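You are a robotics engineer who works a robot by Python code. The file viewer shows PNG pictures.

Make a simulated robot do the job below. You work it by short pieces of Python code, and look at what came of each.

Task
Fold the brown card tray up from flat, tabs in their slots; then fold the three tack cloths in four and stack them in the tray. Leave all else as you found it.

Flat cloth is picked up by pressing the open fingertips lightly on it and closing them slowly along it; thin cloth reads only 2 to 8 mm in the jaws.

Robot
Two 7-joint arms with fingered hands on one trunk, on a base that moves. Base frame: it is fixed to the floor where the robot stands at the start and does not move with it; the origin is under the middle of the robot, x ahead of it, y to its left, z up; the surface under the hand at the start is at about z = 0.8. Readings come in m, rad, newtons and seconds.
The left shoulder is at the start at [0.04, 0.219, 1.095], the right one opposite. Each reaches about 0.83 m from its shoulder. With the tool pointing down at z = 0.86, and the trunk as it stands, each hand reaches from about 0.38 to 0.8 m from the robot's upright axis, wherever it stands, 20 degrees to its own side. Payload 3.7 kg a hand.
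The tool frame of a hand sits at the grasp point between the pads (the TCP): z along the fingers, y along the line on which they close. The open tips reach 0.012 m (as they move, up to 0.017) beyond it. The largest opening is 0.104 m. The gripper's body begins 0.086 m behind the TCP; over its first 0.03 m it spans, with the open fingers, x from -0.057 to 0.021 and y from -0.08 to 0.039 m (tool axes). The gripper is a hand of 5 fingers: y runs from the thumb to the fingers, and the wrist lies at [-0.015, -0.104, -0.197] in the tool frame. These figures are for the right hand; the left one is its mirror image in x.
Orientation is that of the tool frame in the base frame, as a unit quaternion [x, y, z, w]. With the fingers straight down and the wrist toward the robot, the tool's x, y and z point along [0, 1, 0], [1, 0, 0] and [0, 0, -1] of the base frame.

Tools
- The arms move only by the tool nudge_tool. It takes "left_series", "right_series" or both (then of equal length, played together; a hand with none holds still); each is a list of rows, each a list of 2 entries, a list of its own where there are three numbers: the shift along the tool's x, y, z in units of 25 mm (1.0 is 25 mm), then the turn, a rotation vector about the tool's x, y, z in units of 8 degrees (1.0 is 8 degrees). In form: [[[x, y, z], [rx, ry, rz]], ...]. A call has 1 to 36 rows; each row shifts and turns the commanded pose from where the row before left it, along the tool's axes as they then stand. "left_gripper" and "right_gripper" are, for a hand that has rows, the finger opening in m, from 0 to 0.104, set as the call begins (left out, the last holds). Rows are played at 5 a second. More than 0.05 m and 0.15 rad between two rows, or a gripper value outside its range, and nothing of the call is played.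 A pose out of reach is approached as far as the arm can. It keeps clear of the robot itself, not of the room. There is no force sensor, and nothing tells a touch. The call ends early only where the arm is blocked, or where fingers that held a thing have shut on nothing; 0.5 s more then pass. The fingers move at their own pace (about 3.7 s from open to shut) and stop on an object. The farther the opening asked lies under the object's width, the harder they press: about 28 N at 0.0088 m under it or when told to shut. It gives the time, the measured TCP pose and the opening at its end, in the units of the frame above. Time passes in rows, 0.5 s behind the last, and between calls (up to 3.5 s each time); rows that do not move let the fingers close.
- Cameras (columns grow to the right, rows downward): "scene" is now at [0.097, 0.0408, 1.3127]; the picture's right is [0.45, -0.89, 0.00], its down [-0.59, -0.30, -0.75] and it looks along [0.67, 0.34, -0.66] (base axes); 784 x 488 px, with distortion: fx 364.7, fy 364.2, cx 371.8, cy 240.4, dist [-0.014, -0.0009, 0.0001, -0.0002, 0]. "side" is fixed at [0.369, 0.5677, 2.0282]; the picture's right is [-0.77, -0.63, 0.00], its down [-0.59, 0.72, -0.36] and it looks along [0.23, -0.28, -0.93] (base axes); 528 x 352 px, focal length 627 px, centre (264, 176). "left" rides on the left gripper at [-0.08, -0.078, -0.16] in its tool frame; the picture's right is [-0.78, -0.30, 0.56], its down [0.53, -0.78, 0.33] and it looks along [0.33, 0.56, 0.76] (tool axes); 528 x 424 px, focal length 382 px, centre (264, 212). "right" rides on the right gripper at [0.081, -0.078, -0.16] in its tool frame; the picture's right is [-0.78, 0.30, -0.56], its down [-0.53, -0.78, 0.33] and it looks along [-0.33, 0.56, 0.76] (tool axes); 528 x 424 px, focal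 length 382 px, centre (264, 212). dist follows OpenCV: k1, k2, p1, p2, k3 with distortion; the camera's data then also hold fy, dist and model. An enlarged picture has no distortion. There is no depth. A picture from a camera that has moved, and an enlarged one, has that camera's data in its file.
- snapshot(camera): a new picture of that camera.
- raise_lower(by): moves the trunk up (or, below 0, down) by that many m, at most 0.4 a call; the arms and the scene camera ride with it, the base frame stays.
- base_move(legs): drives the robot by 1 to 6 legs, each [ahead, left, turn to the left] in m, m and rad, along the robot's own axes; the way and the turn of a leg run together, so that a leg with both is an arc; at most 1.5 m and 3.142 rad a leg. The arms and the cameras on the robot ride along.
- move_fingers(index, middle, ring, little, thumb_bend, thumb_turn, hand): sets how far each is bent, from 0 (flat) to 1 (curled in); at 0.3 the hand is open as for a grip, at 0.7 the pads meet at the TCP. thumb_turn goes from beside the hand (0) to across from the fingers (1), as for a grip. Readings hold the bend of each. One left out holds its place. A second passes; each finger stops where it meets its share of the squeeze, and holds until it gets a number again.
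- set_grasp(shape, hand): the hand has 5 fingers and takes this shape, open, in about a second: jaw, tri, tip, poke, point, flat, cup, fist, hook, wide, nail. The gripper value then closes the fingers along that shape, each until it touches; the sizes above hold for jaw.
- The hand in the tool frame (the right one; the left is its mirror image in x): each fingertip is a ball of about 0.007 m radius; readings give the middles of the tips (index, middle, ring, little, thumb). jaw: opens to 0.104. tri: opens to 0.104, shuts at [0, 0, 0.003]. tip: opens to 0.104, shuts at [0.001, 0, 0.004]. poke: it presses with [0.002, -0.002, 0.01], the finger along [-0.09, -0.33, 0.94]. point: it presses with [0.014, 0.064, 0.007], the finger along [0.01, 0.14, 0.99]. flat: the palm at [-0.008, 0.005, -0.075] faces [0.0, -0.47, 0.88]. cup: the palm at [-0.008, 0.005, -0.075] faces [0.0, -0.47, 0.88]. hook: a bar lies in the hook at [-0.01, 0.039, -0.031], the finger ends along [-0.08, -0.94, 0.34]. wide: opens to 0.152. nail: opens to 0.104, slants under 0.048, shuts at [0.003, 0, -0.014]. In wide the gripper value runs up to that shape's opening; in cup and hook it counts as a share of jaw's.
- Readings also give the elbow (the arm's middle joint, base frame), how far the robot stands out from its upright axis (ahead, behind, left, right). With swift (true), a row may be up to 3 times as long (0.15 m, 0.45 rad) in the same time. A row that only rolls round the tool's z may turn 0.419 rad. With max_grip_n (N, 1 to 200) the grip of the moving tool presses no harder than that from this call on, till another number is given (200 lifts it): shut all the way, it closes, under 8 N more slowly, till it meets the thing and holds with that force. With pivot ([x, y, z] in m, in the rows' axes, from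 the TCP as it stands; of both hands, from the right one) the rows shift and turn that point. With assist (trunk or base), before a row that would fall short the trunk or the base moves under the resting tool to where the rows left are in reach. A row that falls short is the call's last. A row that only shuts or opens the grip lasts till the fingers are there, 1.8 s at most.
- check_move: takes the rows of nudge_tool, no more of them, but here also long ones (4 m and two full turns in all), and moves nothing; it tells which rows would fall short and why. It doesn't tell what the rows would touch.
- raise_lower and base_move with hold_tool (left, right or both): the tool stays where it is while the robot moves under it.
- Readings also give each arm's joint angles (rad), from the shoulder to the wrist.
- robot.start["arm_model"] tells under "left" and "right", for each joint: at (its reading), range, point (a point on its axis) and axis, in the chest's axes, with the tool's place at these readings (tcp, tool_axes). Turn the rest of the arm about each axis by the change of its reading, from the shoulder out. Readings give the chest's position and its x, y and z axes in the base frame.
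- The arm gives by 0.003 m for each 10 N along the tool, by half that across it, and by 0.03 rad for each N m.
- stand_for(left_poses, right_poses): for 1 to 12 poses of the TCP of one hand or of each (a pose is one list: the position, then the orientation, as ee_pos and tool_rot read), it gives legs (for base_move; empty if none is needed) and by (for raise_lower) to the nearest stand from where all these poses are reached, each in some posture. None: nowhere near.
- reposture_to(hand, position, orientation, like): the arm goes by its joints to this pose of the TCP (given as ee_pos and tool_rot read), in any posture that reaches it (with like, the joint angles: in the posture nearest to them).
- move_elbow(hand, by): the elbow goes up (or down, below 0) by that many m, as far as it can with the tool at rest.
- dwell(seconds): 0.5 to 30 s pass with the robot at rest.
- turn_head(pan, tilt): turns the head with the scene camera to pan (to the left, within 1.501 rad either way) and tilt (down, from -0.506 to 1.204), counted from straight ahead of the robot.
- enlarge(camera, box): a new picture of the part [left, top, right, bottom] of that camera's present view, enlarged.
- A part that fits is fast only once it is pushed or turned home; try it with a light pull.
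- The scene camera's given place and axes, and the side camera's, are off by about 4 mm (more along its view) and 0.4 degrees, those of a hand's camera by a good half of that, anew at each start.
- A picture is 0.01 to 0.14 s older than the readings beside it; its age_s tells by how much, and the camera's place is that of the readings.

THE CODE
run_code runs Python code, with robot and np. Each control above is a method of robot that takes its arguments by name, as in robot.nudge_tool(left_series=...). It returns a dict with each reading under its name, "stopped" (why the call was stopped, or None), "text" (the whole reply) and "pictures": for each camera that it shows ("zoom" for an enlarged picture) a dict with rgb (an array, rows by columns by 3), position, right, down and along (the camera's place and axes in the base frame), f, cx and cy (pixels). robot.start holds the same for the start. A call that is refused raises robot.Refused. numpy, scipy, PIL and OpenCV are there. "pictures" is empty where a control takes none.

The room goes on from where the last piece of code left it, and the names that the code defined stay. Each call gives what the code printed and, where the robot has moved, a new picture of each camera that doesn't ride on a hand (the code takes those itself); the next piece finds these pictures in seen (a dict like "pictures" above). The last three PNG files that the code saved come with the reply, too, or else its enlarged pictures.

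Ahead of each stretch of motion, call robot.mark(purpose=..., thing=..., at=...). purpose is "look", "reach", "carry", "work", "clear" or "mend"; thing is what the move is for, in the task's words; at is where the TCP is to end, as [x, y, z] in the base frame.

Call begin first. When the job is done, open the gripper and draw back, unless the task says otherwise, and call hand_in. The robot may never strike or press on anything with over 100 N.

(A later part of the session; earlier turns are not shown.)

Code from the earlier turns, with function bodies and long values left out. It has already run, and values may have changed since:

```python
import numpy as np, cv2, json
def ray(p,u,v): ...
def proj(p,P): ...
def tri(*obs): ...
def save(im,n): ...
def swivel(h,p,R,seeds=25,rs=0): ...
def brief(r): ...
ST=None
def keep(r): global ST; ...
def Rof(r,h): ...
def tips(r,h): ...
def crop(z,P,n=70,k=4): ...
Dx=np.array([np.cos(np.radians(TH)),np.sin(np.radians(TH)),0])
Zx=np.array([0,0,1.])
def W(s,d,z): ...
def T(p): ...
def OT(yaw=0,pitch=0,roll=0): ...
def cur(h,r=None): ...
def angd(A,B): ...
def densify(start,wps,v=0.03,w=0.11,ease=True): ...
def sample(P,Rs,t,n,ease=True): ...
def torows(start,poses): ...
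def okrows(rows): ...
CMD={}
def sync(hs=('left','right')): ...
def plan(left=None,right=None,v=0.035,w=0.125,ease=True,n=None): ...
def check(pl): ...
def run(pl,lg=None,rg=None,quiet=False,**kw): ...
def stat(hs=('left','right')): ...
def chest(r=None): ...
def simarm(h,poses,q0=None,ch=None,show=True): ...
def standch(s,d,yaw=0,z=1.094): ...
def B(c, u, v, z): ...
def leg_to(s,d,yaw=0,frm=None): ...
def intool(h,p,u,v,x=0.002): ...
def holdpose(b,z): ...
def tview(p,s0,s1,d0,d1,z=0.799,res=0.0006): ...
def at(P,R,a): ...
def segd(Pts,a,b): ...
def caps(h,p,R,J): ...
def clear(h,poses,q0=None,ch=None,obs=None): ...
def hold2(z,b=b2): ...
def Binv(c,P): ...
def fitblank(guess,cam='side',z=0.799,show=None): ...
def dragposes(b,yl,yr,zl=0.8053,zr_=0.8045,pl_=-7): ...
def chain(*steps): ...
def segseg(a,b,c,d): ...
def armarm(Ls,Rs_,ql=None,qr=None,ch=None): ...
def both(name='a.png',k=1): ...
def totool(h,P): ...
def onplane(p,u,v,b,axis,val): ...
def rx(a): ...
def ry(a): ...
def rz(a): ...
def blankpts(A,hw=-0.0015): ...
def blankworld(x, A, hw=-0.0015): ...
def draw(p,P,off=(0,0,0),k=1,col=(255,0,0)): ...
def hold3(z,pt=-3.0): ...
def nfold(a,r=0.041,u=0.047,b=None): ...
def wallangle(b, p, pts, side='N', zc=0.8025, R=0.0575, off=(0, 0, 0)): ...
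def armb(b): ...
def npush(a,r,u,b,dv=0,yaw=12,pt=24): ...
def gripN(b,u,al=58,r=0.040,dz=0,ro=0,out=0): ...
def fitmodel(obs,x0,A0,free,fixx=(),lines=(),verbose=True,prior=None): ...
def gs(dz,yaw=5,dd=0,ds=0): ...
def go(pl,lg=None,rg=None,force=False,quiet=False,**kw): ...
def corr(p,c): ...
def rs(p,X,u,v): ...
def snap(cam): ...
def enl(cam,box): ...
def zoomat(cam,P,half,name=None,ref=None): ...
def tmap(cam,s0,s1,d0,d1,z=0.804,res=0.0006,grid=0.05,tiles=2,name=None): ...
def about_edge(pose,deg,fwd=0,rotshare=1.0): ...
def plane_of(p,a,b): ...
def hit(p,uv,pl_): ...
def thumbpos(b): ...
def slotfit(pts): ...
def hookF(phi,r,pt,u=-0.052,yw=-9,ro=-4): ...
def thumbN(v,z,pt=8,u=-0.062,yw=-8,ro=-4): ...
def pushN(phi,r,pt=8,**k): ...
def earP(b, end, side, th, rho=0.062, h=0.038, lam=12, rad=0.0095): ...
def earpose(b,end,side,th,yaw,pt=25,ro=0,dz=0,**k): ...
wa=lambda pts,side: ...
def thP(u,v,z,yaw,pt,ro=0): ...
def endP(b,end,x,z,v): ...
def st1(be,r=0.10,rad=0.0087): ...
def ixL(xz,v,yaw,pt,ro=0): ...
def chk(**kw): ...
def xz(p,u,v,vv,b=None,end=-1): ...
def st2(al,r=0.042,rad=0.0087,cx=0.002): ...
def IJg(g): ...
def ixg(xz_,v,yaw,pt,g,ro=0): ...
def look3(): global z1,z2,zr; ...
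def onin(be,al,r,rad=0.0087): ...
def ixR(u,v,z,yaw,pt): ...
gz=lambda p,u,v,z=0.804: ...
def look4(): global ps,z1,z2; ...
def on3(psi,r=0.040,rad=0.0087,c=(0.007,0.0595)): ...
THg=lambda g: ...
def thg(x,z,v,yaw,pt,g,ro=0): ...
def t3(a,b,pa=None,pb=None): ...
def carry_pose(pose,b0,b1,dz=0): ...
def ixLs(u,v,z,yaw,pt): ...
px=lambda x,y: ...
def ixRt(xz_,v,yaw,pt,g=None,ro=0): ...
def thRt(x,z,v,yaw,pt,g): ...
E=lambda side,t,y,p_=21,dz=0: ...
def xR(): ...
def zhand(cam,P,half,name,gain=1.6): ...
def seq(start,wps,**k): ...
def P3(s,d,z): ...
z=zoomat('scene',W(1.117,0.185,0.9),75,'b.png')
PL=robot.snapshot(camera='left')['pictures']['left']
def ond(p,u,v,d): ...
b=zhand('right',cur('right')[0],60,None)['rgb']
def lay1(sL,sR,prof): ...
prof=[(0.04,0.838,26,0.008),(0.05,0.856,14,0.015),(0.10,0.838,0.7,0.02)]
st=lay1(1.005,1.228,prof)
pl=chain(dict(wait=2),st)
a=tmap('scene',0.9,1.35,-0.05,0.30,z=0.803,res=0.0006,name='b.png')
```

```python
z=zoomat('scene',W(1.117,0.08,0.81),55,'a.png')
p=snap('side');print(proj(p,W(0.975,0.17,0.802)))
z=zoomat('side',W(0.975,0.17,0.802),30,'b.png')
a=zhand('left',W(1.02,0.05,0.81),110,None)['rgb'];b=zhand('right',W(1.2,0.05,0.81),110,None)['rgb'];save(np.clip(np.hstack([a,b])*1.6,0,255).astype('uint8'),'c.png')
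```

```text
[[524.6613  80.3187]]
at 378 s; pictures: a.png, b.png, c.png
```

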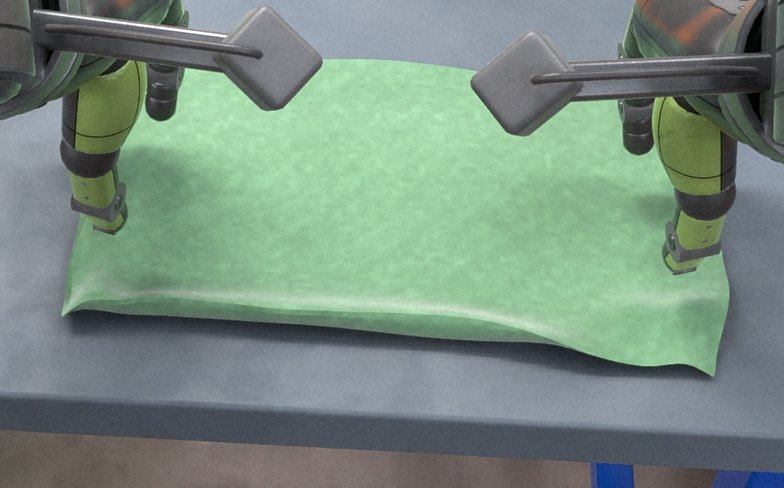

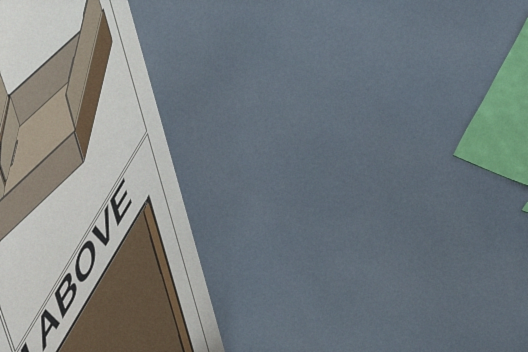

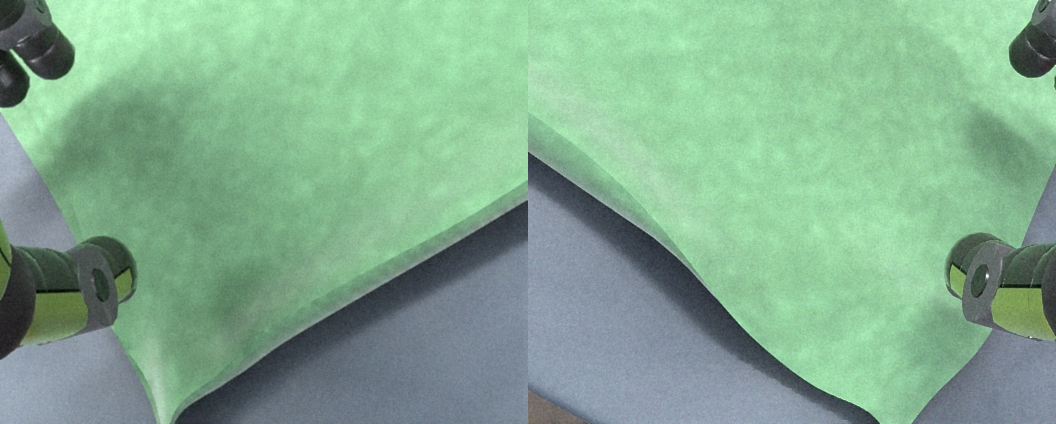

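```python
RL=OT(-7,0.7);RR=OT(7,0.9)
robot.mark(purpose='mend',thing='green tack cloth',at=[float(x) for x in W(1.228,0.085,0.812)])
def cornersSide():
    z=zoomat('side',W(0.975,0.17,0.802),30,None);return z
z0=cornersSide()
pl=chain(dict(left=[(W(1.010,0.10,0.8105),RL)],right=[(W(1.226,0.10,0.8125),RR)],v=0.009),dict(left=[(W(1.010,0.085,0.8105),RL)],right=[(W(1.226,0.088,0.8125),RR)],n=3))
r=go(pl)
z1=cornersSide();save(np.hstack([z0['rgb'],z1['rgb']]),'a.png');a=tmap('scene',0.9,1.35,-0.05,0.30,z=0.803,res=0.0006,name='b.png')
```

```text
t 379.9 chest z 1.1547
left T [1.0077 0.0849 0.8125] err mm [-2.3 -0.1  2. ] rot err [-0.1 -0.2 -0.4] gap 0.0443 bend [0.53, 0.52, 0.53, 0.53, 0.53, 1.0] elb [ 0.718 -0.13   1.086] 
    q [1.312, 0.674, -1.735, 1.874, 0.604, -1.103, 1.36]
right T [1.2252 0.0869 0.8143] err mm [-0.8 -1.1  1.8] rot err [-0.1  0.4  0.2] gap 0.0442 bend [0.52, 0.52, 0.53, 0.53, 0.53, 1.0] elb [ 1.508 -0.108  1.128] 
    q [1.497, 0.621, -1.962, 1.871, 0.653, -1.028, 1.52]
at 380 s; pictures: scene, side, a.png, b.png
```

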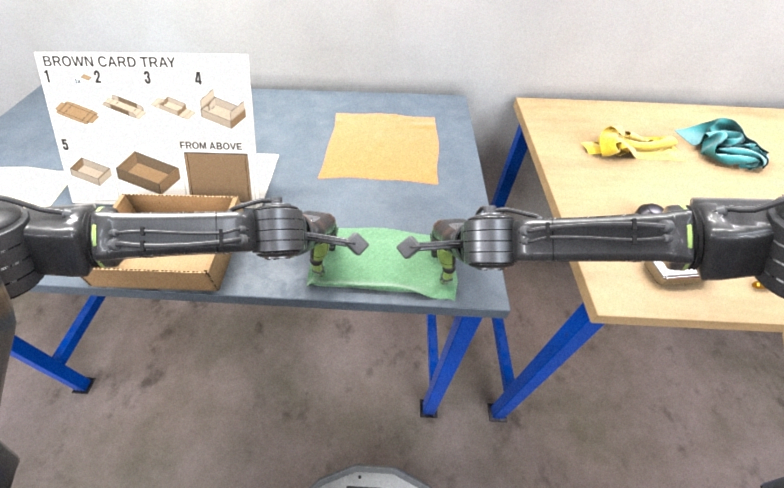

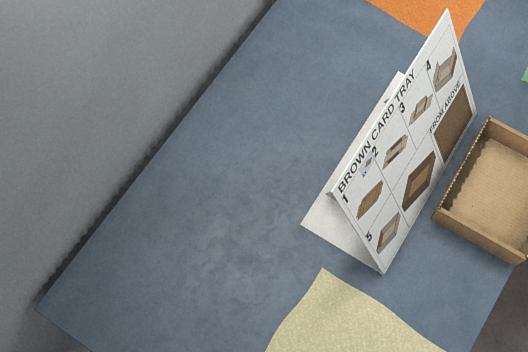

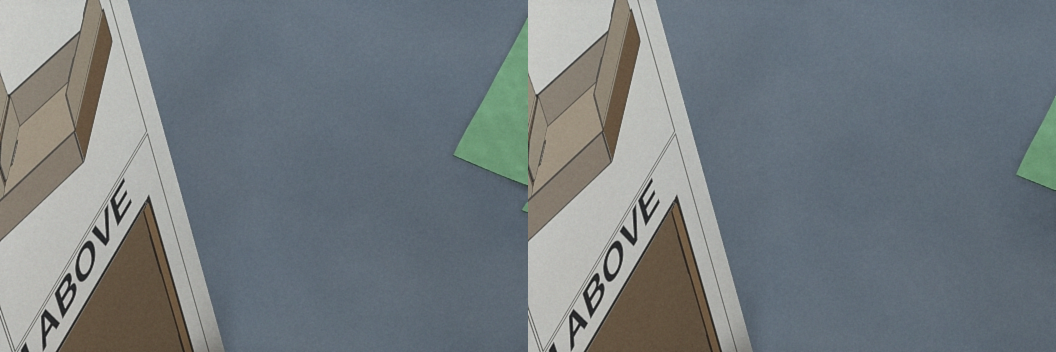

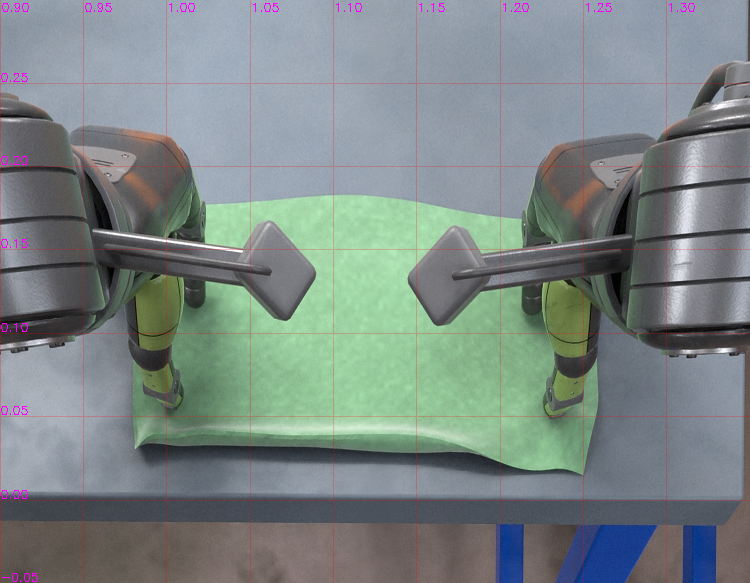

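```python
TH45=np.array([0,-0.030,0.003])
RL=OT(-7,5);RR=OT(7,5)
def th(s,d,z,R): return at(W(s,d,z),R,TH45)
pl=plan(left=[(CMD['left'][0]+Zx*0.016+Dx*0.004,RL,0.012),th(1.012,0.160,0.823,RL),th(1.012,0.1695,0.8155,RL)+(0.008,)],
        right=[(CMD['right'][0]+Zx*0.016+Dx*0.004,RR,0.012),th(1.222,0.152,0.824,RR),th(1.222,0.1615,0.817,RR)+(0.008,)],v=0.025)
robot.mark(purpose='mend',thing='green tack cloth',at=[float(x) for x in pl['right'][-1][0]])
r=go(pl)
for h in ('left','right'): print(T(tips(ST,h)[4]).round(4))
a=zhand('left',W(1.0,0.16,0.803),110,None)['rgb'];b=zhand('right',W(1.23,0.16,0.803),110,None)['rgb'];save(np.clip(np.hstack([a,b])*1.6,0,255).astype('uint8'),'a.png')
a=tmap('scene',0.9,1.35,-0.05,0.30,z=0.803,res=0.0006,name='b.png')
a=tmap('left',0.93,1.13,0.08,0.24,z=0.802,res=0.0004,tiles=1);b=tmap('right',1.1,1.3,0.08,0.24,z=0.802,res=0.0004,tiles=1);save(np.hstack([a,b]),'c.png')
```

```text
t 382.0 chest z 1.1549
left T [1.0135 0.1979 0.8208] err mm [-2.1 -1.1 -0.3] rot err [ 0.3  0.1 -0.4] gap 0.0451 bend [0.53, 0.52, 0.53, 0.53, 0.52, 1.0] elb [ 0.764 -0.099  1.093] 
    q [1.363, 0.501, -1.728, 1.44, 0.716, -0.888, 1.176]
right T [1.2174 0.1902 0.823 ] err mm [-1.  -0.7  0.4] rot err [-0.   0.2  0.1] gap 0.0443 bend [0.52, 0.52, 0.53, 0.53, 0.53, 1.0] elb [ 1.468 -0.087  1.127] 
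    q [1.496, 0.483, -1.929, 1.485, 0.749, -0.836, 1.347]
[1.0101 0.1681 0.8142]
[1.2212 0.1606 0.8177]
at 382 s; pictures: scene, side, a.png, b.png, c.png
```

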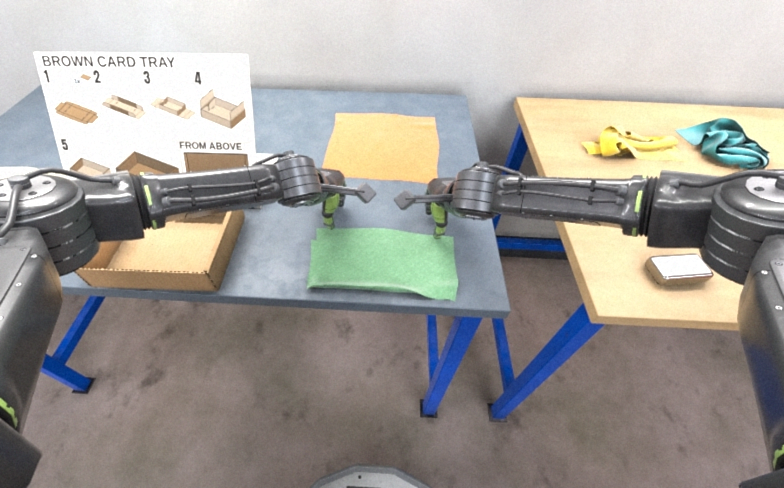

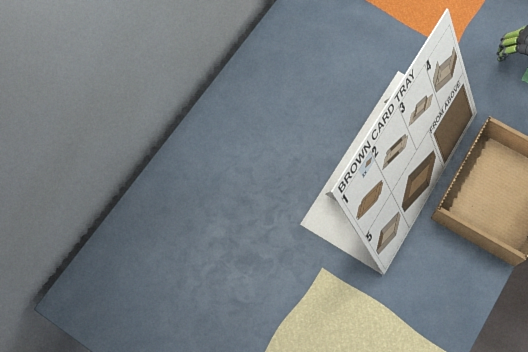

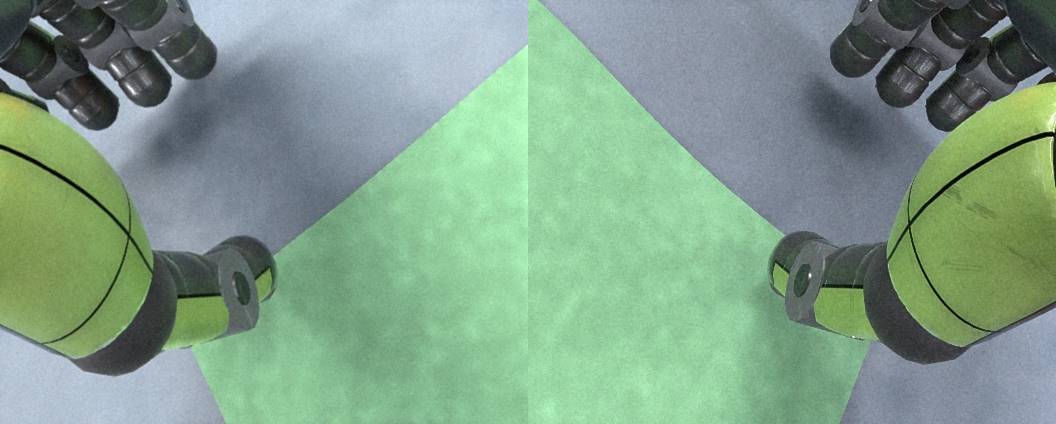

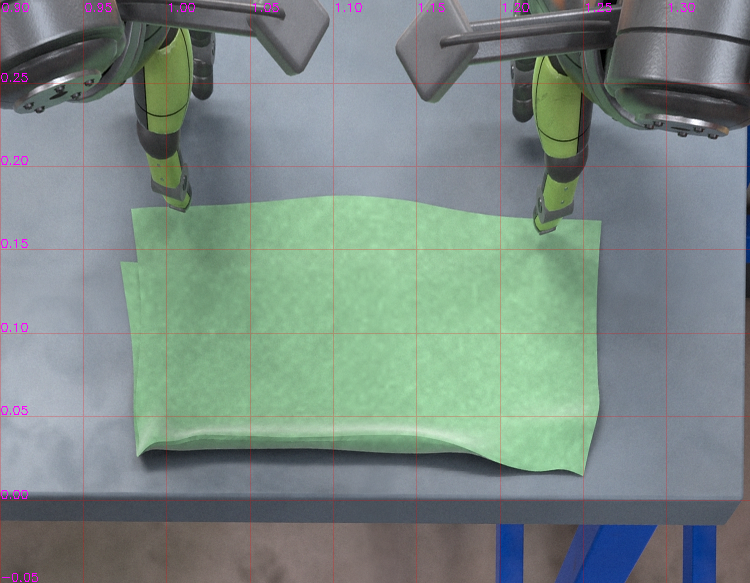

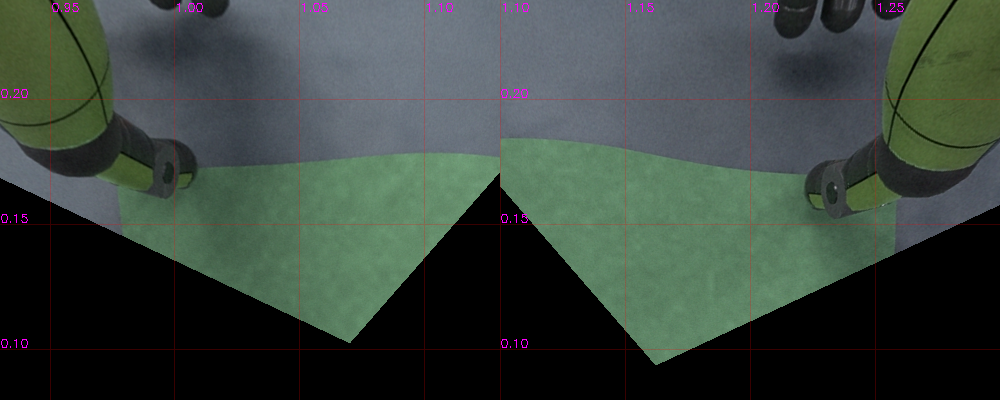

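```python
pl=chain(dict(left=[th(1.012,0.168,0.8062,RL)],right=[th(1.222,0.165,0.8075,RR)],n=2),dict(left=[th(1.012,0.151,0.8062,RL)],right=[th(1.222,0.152,0.8075,RR)],n=4))
r=go(pl)
a=tmap('scene',0.9,1.35,-0.05,0.30,z=0.803,res=0.0006,name='b.png')
```

```text
t 383.6 chest z 1.1552
left T [1.013  0.1805 0.814 ] err mm [-2.6  0.1  2.2] rot err [ 0.3  0.1 -0.4] gap 0.0442 bend [0.53, 0.52, 0.53, 0.53, 0.53, 1.0] elb [ 0.756 -0.104  1.088] 
    q [1.339, 0.531, -1.726, 1.51, 0.663, -0.915, 1.223]
right T [1.2168 0.1817 0.8164] err mm [-1.6  0.3  3.3] rot err [0.1 0.2 0.2] gap 0.0434 bend [0.52, 0.52, 0.53, 0.53, 0.54, 1.0] elb [ 1.469 -0.088  1.126] 
    q [1.492, 0.487, -1.951, 1.511, 0.717, -0.836, 1.393]
at 384 s; pictures: scene, side, b.png
```

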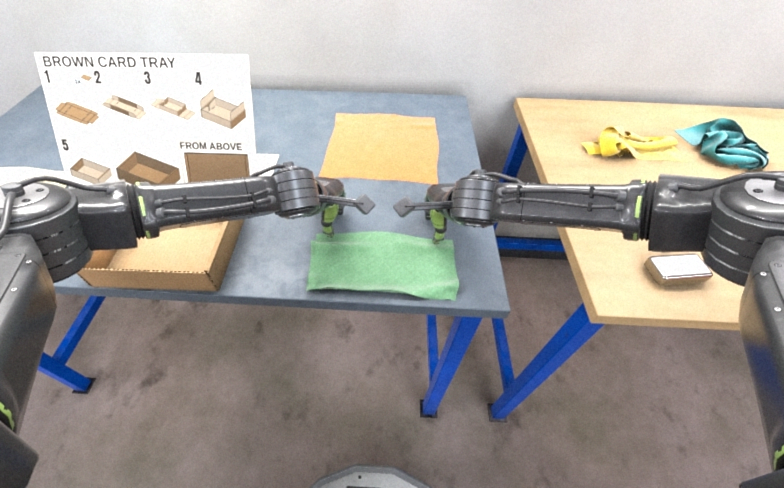

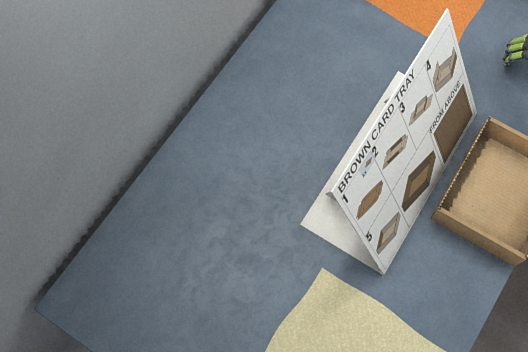

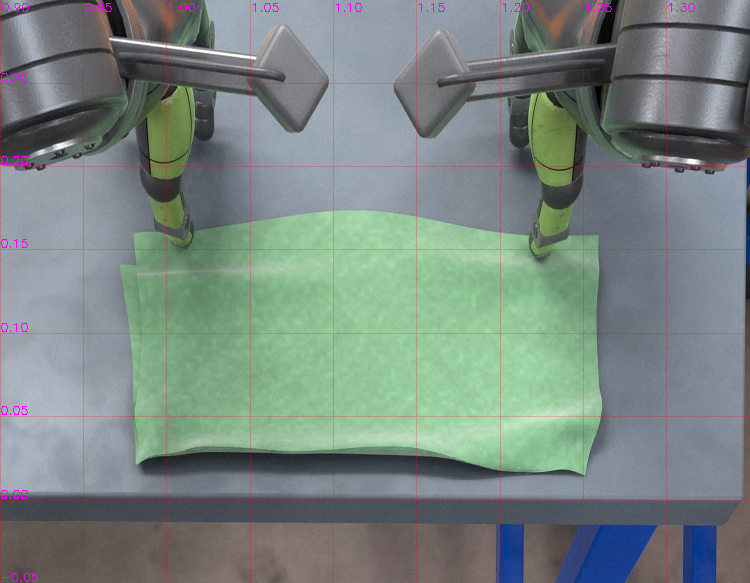

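```python
pl=plan(left=[th(1.011,0.137,0.8062,RL)],right=[th(1.222,0.142,0.808,RR)],n=4)
r=go(pl)
a=tmap('scene',0.9,1.35,-0.05,0.30,z=0.803,res=0.0006,name='b.png');z=zoomat('scene',W(1.117,0.08,0.81),55,'a.png')
```

```text
t 384.9 chest z 1.1552
left T [1.0126 0.1665 0.8145] err mm [-2.   0.1  2.7] rot err [ 0.3  0.1 -0.4] gap 0.0454 bend [0.53, 0.52, 0.53, 0.53, 0.53, 1.0] elb [ 0.749 -0.109  1.087] 
    q [1.332, 0.557, -1.723, 1.576, 0.635, -0.948, 1.255]
right T [1.2176 0.1709 0.8164] err mm [-0.7 -0.5  2.8] rot err [0.1 0.2 0.3] gap 0.0454 bend [0.52, 0.52, 0.53, 0.53, 0.52, 1.0] elb [ 1.476 -0.091  1.125] 
    q [1.489, 0.508, -1.948, 1.562, 0.689, -0.862, 1.417]
at 385 s; pictures: scene, side, b.png, a.png
```

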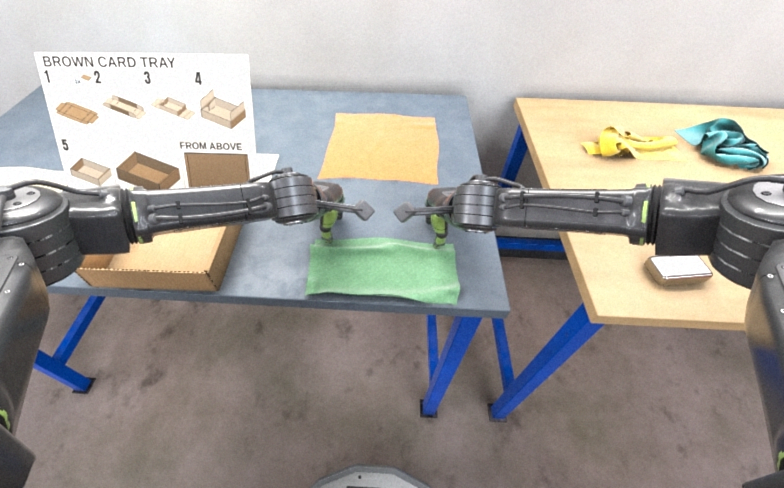

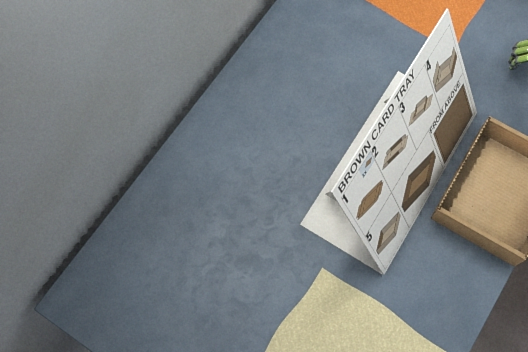

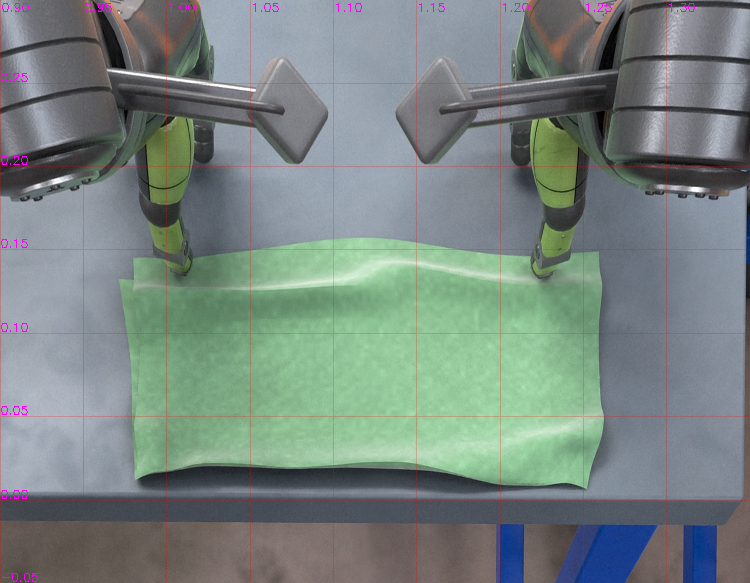

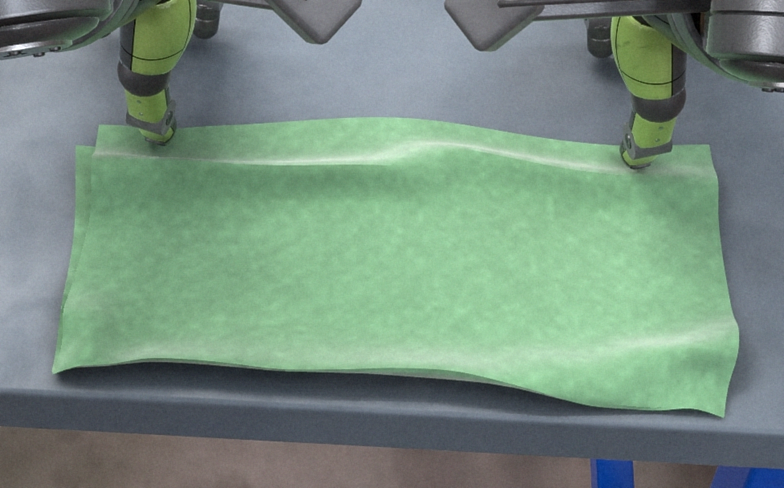

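```python
def ORl(yaw,pitch,roll): return OT(yaw,pitch,roll)
# roll sign check: want near(left) hand top leaning toward the robot, far(right) hand top leaning away
for ro in (4,-4):
    print(ro,'L top dir',(-OT(-90,0,ro)[:,2])@Dx,'R top dir',(-OT(90,0,ro)[:,2])@Dx)
RL2=OT(-90,0.7,4);RR2=OT(90,0.9,4)
if (-RL2[:,2])@Dx>0: RL2=OT(-90,0.7,-4)
if (-RR2[:,2])@Dx<0: RR2=OT(90,0.9,-4)
pL,pR=CMD['left'][0],CMD['right'][0]
pl=plan(left=[(pL+Zx*0.02,OT(-12,3),0.012),(W(1.04,0.06,0.85),OT(-50,0)),(W(1.09,0.032,0.848),OT(-80,0)),(W(1.127,0.032,0.838),RL2)],
        right=[(pR+Zx*0.02,OT(12,3),0.012),(W(1.205,0.15,0.85),OT(50,0)),(W(1.15,0.125,0.848),OT(80,0)),(W(1.107,0.122,0.838),RR2)],v=0.025,w=0.125)
print(len(pl['left']));armarm(pl['left'],pl['right'])
c=robot.check_move(left_series=torows(CMD['left'],pl['left']),right_series=torows(CMD['right'],pl['right']));print(c['text'][:900])
```

```text
4 L top dir -0.0697564737441253 R top dir 0.0697564737441253
-4 L top dir 0.0697564737441253 R top dir -0.0697564737441253
14
arm-arm [(('fing', 'palm'), (0.014, 11)), (('fing', 'fing'), (0.014, 11)), (('cam', 'cam'), (0.018, 0)), (('palm', 'palm'), (0.02, 11))]
every row is in reach
left fingertips at the last pose, as now bent (base frame): [[0.237, -0.532, 0.833], [0.254, -0.532, 0.835], [0.271, -0.53, 0.84], [0.285, -0.53, 0.853], [0.238, -0.472, 0.834]]
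right fingertips at the last pose, as now bent (base frame): [[0.319, -0.446, 0.834], [0.336, -0.445, 0.834], [0.353, -0.443, 0.836], [0.369, -0.439, 0.849], [0.332, -0.506, 0.835]]
at 385 s; pictures: scene, side
```

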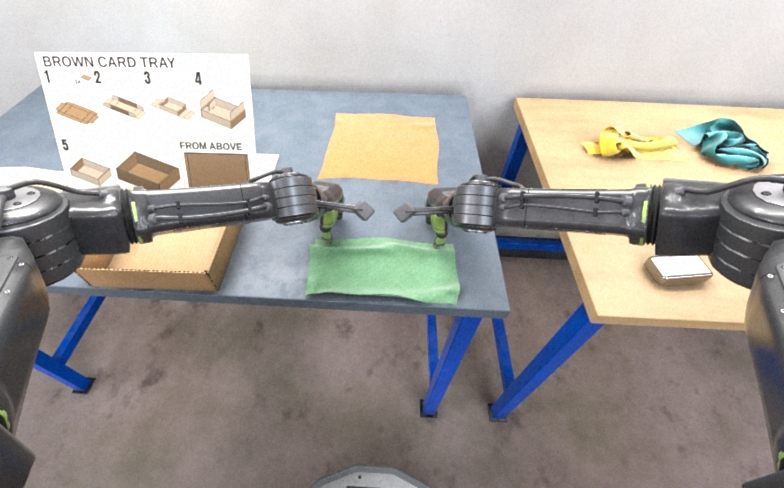

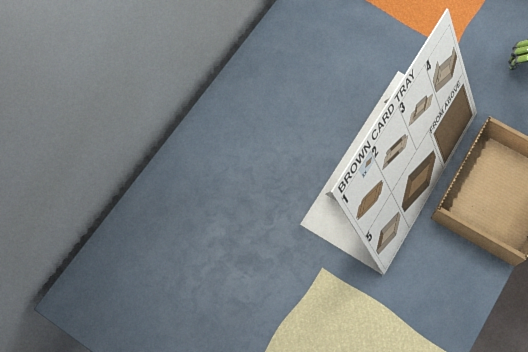

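```python
robot.mark(purpose='reach',thing='green tack cloth',at=[float(x) for x in W(1.107,0.122,0.814)])
r=go(pl)
both('a.png');a=tmap('scene',0.9,1.35,-0.05,0.30,z=0.803,res=0.0006,name='b.png')
a=tmap('left',0.95,1.29,-0.03,0.22,z=0.803,res=0.0006,tiles=1);b=tmap('right',0.95,1.29,-0.03,0.22,z=0.803,res=0.0006,tiles=1);save(np.hstack([a,b]),'c.png')
for h in ('left','right'): print(np.array([T(x) for x in tips(ST,h)]).round(4))
```

```text
t 388.2 chest z 1.1578
left T [1.1244 0.031  0.8374] err mm [-2.6 -1.  -0.6] rot err [ 0.2  0.  -0.3] gap 0.045 bend [0.53, 0.52, 0.53, 0.53, 0.52, 1.0] elb [ 0.765 -0.094  1.117] 
    q [1.442, 0.496, -1.792, 1.655, 1.717, -0.686, -0.583]
right T [1.1062 0.1209 0.8383] err mm [-0.8 -1.1  0.3] rot err [-0.3  0.1  0.3] gap 0.045 bend [0.52, 0.52, 0.53, 0.53, 0.52, 1.0] elb [ 1.401 -0.07   1.098] 
    q [1.382, 0.262, -1.658, 1.019, 2.084, -0.991, -1.009]
[[1.1533 0.0247 0.833 ]
 [1.1553 0.0418 0.8337]
 [1.1545 0.0589 0.8393]
 [1.1564 0.0727 0.8532]
 [1.0942 0.0322 0.8339]]
[[1.0761 0.114  0.8344]
 [1.0758 0.1314 0.8343]
 [1.0757 0.1488 0.8359]
 [1.0736 0.1642 0.8489]
 [1.1372 0.1215 0.8348]]
at 388 s; pictures: scene, side, a.png, b.png, c.png
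```

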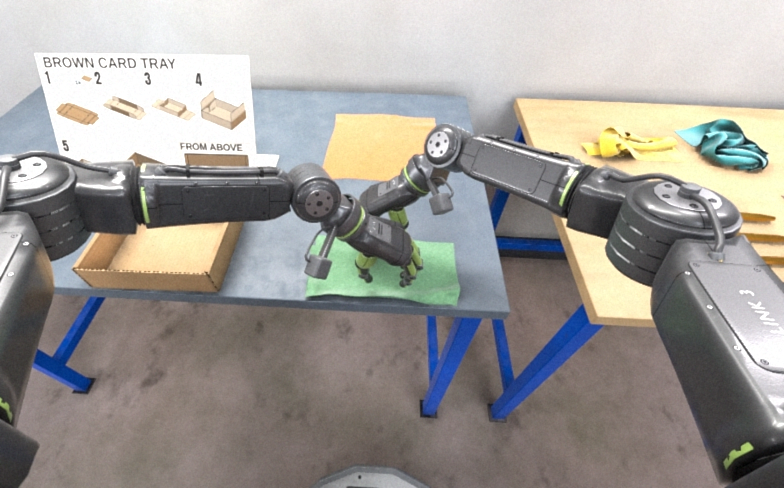

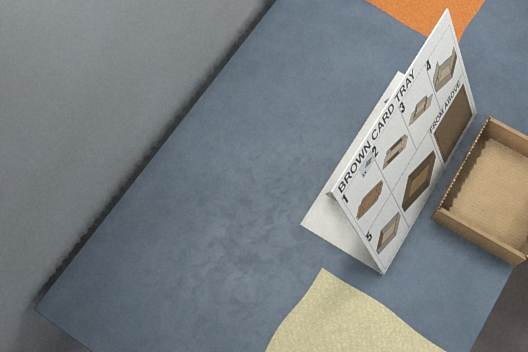

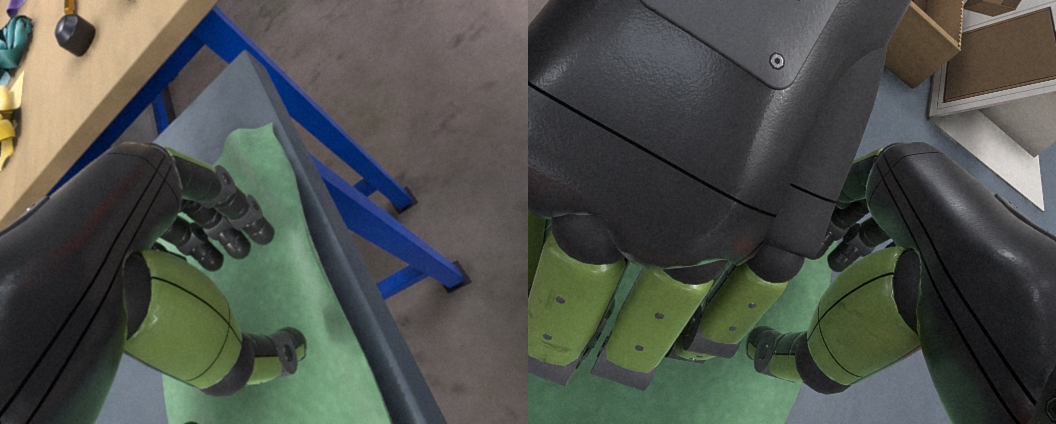

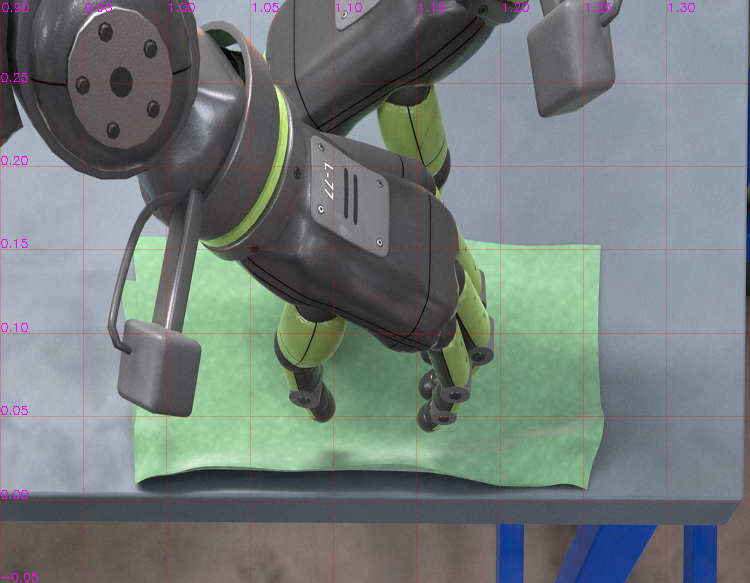

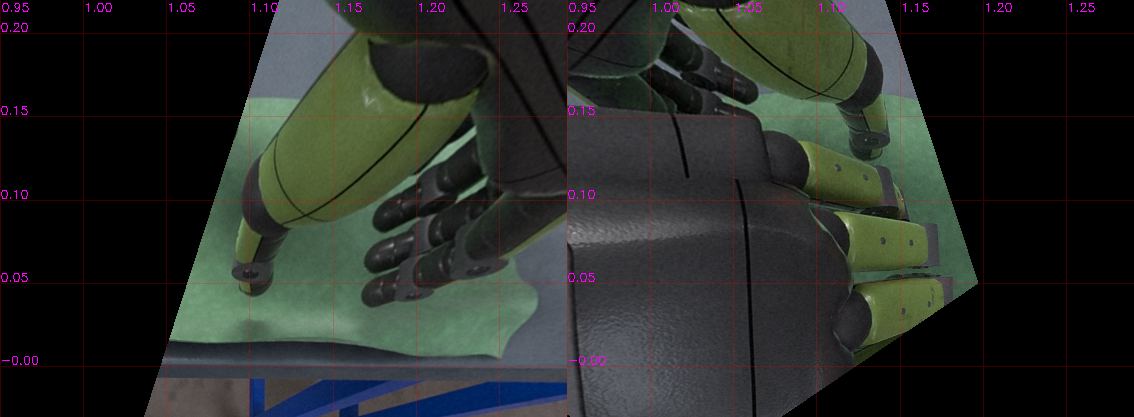

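```python
pl=plan(left=[(W(1.130,0.030,0.8088),RL2)],right=[(W(1.109,0.118,0.8103),RR2)],v=0.009)
r=go(pl)
for h in ('left','right'): print(np.array([T(x) for x in tips(ST,h)]).round(4))
both('a.png');z=zoomat('scene',W(1.117,0.08,0.81),55,'b.png')
```

```text
t 390.0 chest z 1.1543
left T [1.1273 0.0291 0.8124] err mm [-2.7 -0.9  3.6] rot err [ 0.2 -0.2 -0.2] gap 0.0455 bend [0.53, 0.52, 0.53, 0.53, 0.52, 1.0] elb [ 0.771 -0.094  1.103] 
    q [1.408, 0.475, -1.819, 1.621, 1.703, -0.644, -0.6]
right T [1.107  0.1173 0.8144] err mm [-2.  -0.7  4.1] rot err [-0.2 -0.3  0.1] gap 0.0452 bend [0.52, 0.53, 0.53, 0.53, 0.52, 1.0] elb [ 1.399 -0.072  1.087] 
    q [1.358, 0.255, -1.695, 1.004, 2.108, -0.949, -1.049]
[[1.1562 0.0229 0.808 ]
 [1.1582 0.04   0.8088]
 [1.1574 0.057  0.8145]
 [1.1592 0.0708 0.8283]
 [1.0971 0.0303 0.8089]]
[[1.0769 0.1104 0.8105]
 [1.0781 0.1276 0.8098]
 [1.0766 0.1452 0.8122]
 [1.0746 0.1606 0.8253]
 [1.1381 0.1178 0.8108]]
at 390 s; pictures: scene, side, a.png, b.png
```

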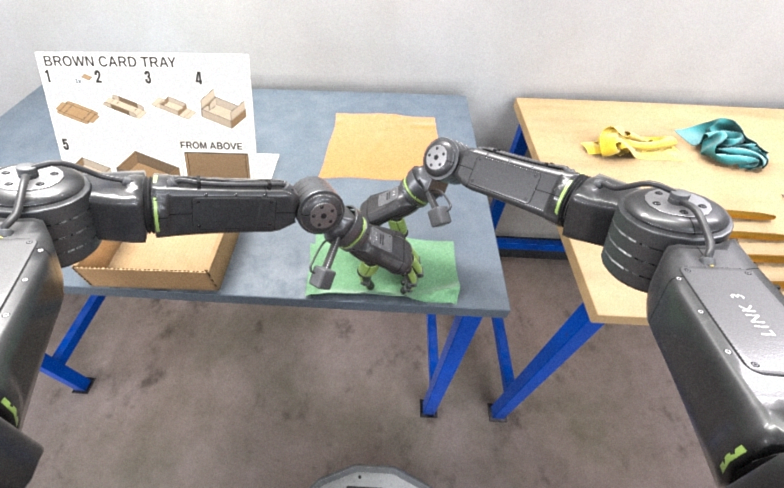

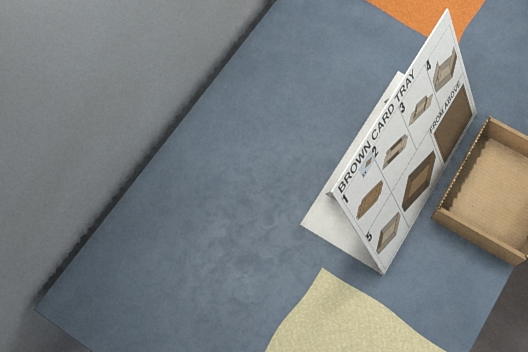

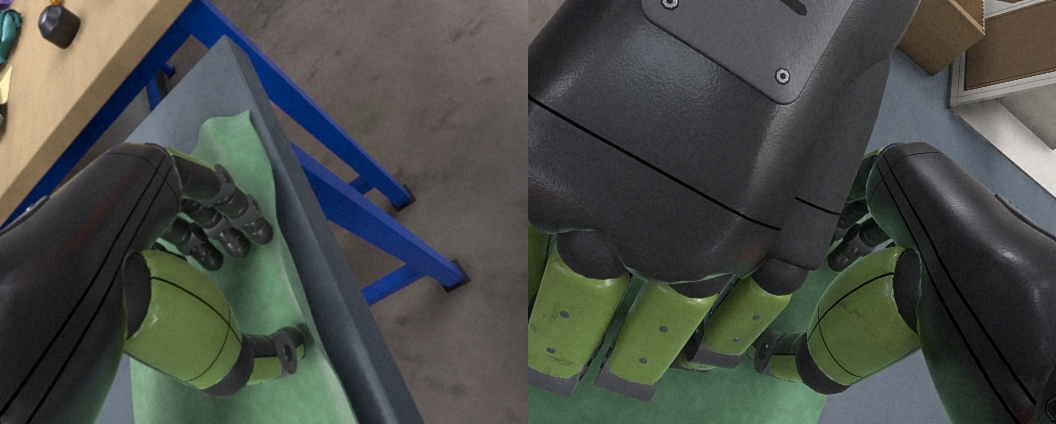

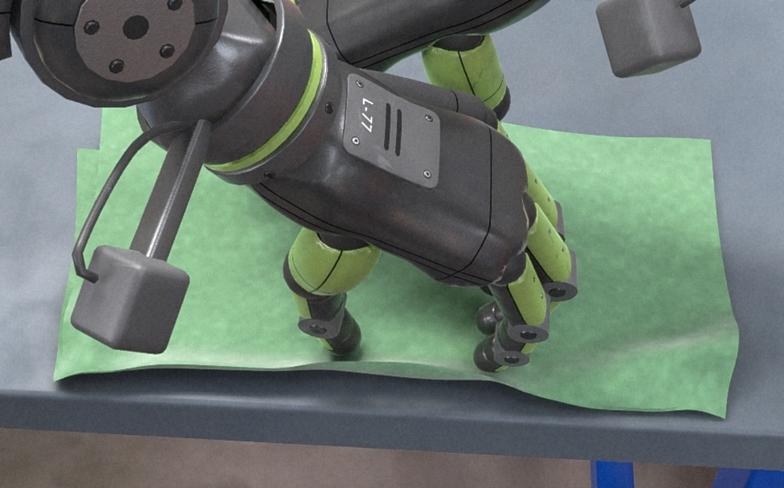

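```python
r=go({'left':[CMD['left']]*9,'right':[CMD['right']]*9},lg=0,rg=0)
for h in ('left','right'): print(np.array([T(x) for x in tips(ST,h)]).round(4))
both('a.png');a=tmap('scene',0.9,1.35,-0.05,0.30,z=0.803,res=0.0006,name='b.png')
```

```text
t 394.1 chest z 1.1546
left T [1.1275 0.0313 0.8129] err mm [-2.5  1.3  4.1] rot err [ 0.1 -0.4 -0.2] gap 0.0 bend [0.7, 0.7, 0.71, 0.72, 0.68, 1.0] elb [ 0.771 -0.094  1.103] 
    q [1.408, 0.476, -1.819, 1.62, 1.703, -0.641, -0.604]
right T [1.1068 0.1176 0.8148] err mm [-2.2 -0.4  4.5] rot err [-0.1 -0.3  0. ] gap 0.0 bend [0.7, 0.71, 0.72, 0.72, 0.68, 1.0] elb [ 1.399 -0.072  1.087] 
    q [1.358, 0.255, -1.695, 1.004, 2.11, -0.949, -1.047]
[[1.1314 0.0238 0.8084]
 [1.1321 0.0377 0.8082]
 [1.1271 0.0595 0.8139]
 [1.1295 0.0717 0.8283]
 [1.1186 0.0297 0.8102]]
[[1.105  0.1114 0.8114]
 [1.1042 0.1263 0.8109]
 [1.1074 0.1458 0.8125]
 [1.1053 0.1618 0.8236]
 [1.1181 0.1154 0.8115]]
at 394 s; pictures: scene, side, a.png, b.png
```

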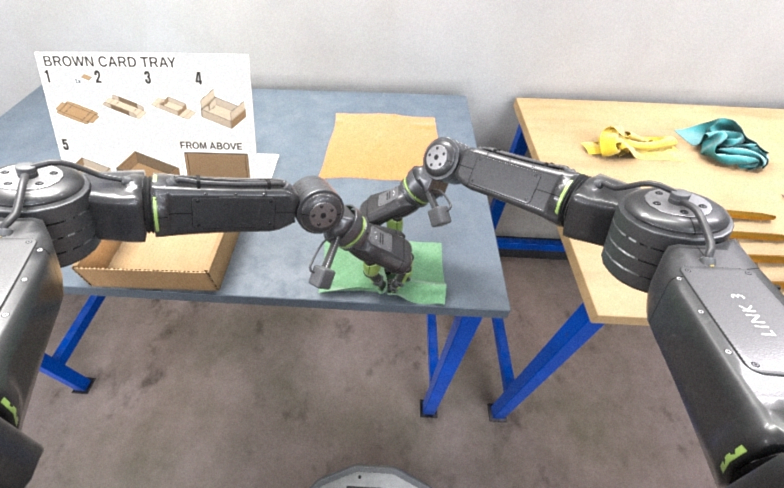

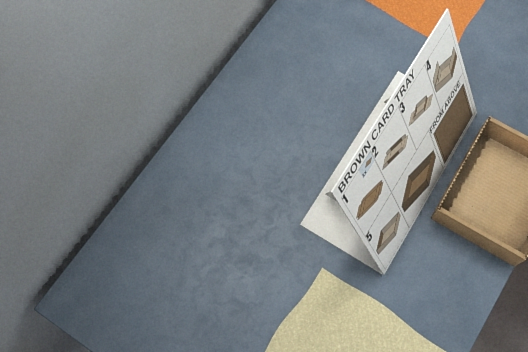

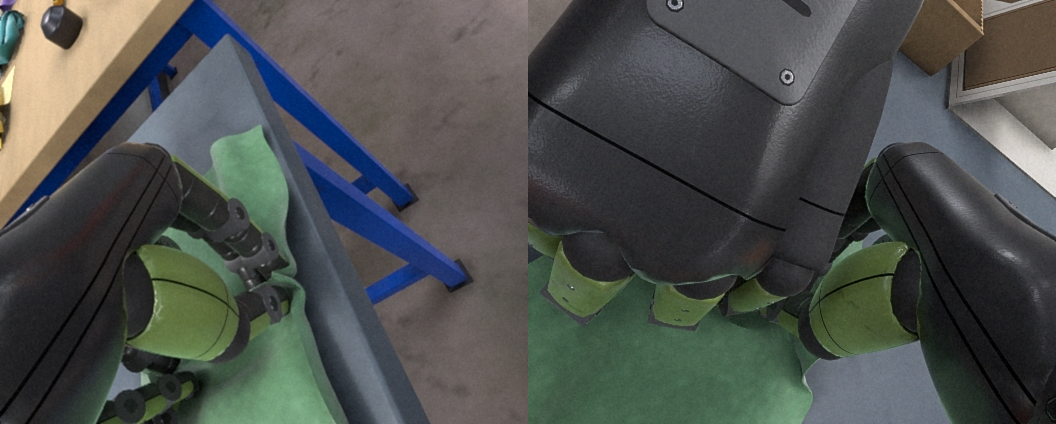

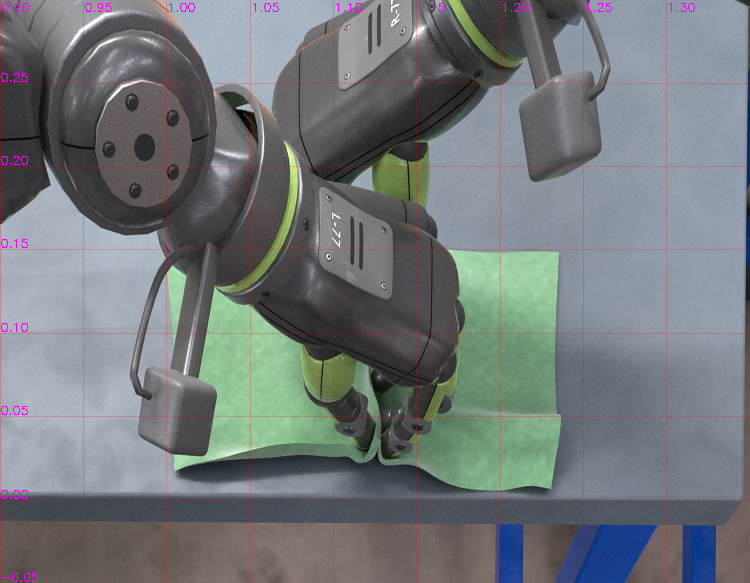

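```python
robot.mark(purpose='mend',thing='green tack cloth',at=[float(x) for x in W(1.119,0.118,0.8103)])
r=go({'left':[CMD['left']]*8,'right':[CMD['right']]*8},lg=0.045,rg=0.045)
for h in ('left','right'): print(np.array([T(x) for x in tips(ST,h)]).round(4))
both('a.png');a=tmap('scene',0.9,1.35,-0.05,0.30,z=0.803,res=0.0006,name='b.png')
```

```text
t 397.0 chest z 1.1546
left T [1.1287 0.0292 0.8119] err mm [-1.3 -0.8  3.1] rot err [-0.1 -0.2 -0.2] gap 0.028 bend [0.6, 0.57, 0.62, 0.61, 0.63, 1.0] elb [ 0.771 -0.094  1.103] 
    q [1.407, 0.475, -1.819, 1.623, 1.702, -0.637, -0.6]
right T [1.1068 0.1171 0.8136] err mm [-2.2 -0.9  3.3] rot err [-0.1 -0.3  0.1] gap 0.0271 bend [0.59, 0.6, 0.63, 0.63, 0.62, 1.0] elb [ 1.399 -0.072  1.086] 
    q [1.356, 0.255, -1.695, 1.004, 2.11, -0.948, -1.049]
[[1.1497 0.0243 0.8086]
 [1.1525 0.0399 0.8093]
 [1.1472 0.0559 0.8134]
 [1.1501 0.0704 0.8271]
 [1.1141 0.029  0.8102]]
[[1.0843 0.1104 0.8105]
 [1.0869 0.1288 0.8105]
 [1.0896 0.1455 0.8122]
 [1.0884 0.161  0.8232]
 [1.1224 0.1165 0.8119]]
at 397 s; pictures: scene, side, a.png, b.png
```

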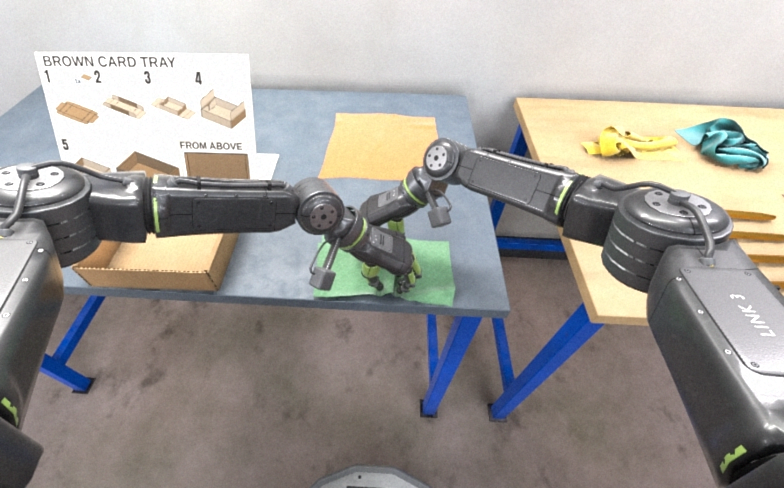

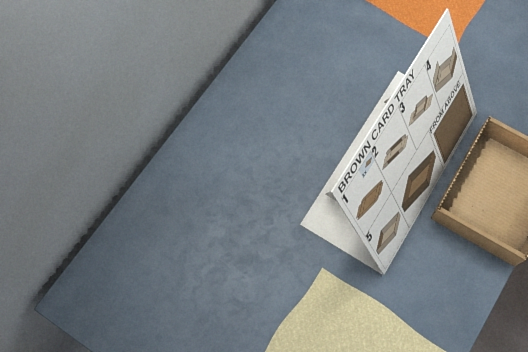

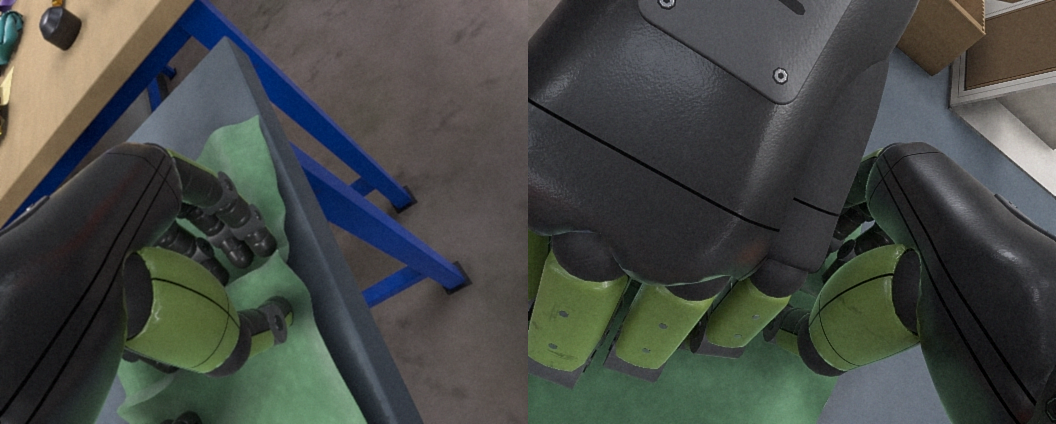

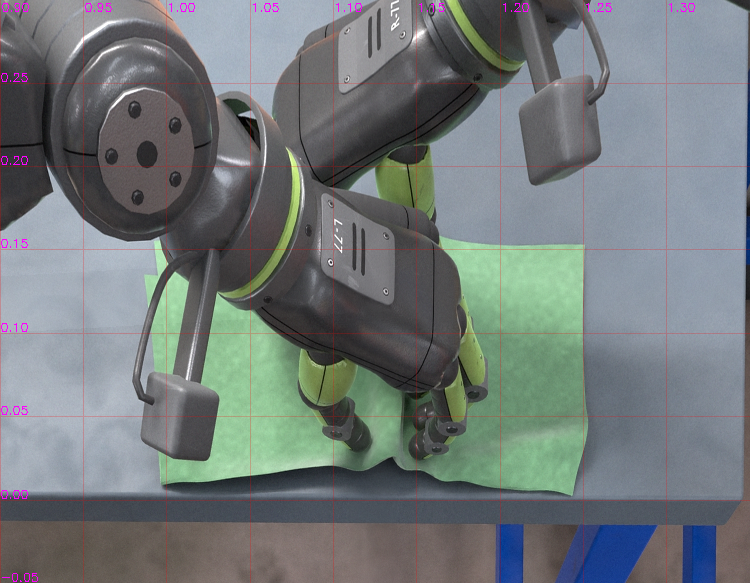

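```python
s_=robot.snapshot(camera='scene');print(s_['text'][:700])
a=tmap('scene',0.9,1.35,-0.05,0.30,z=0.803,res=0.0006,name='b.png')
```

```text
taken
at 397 s; pictures: b.png
```

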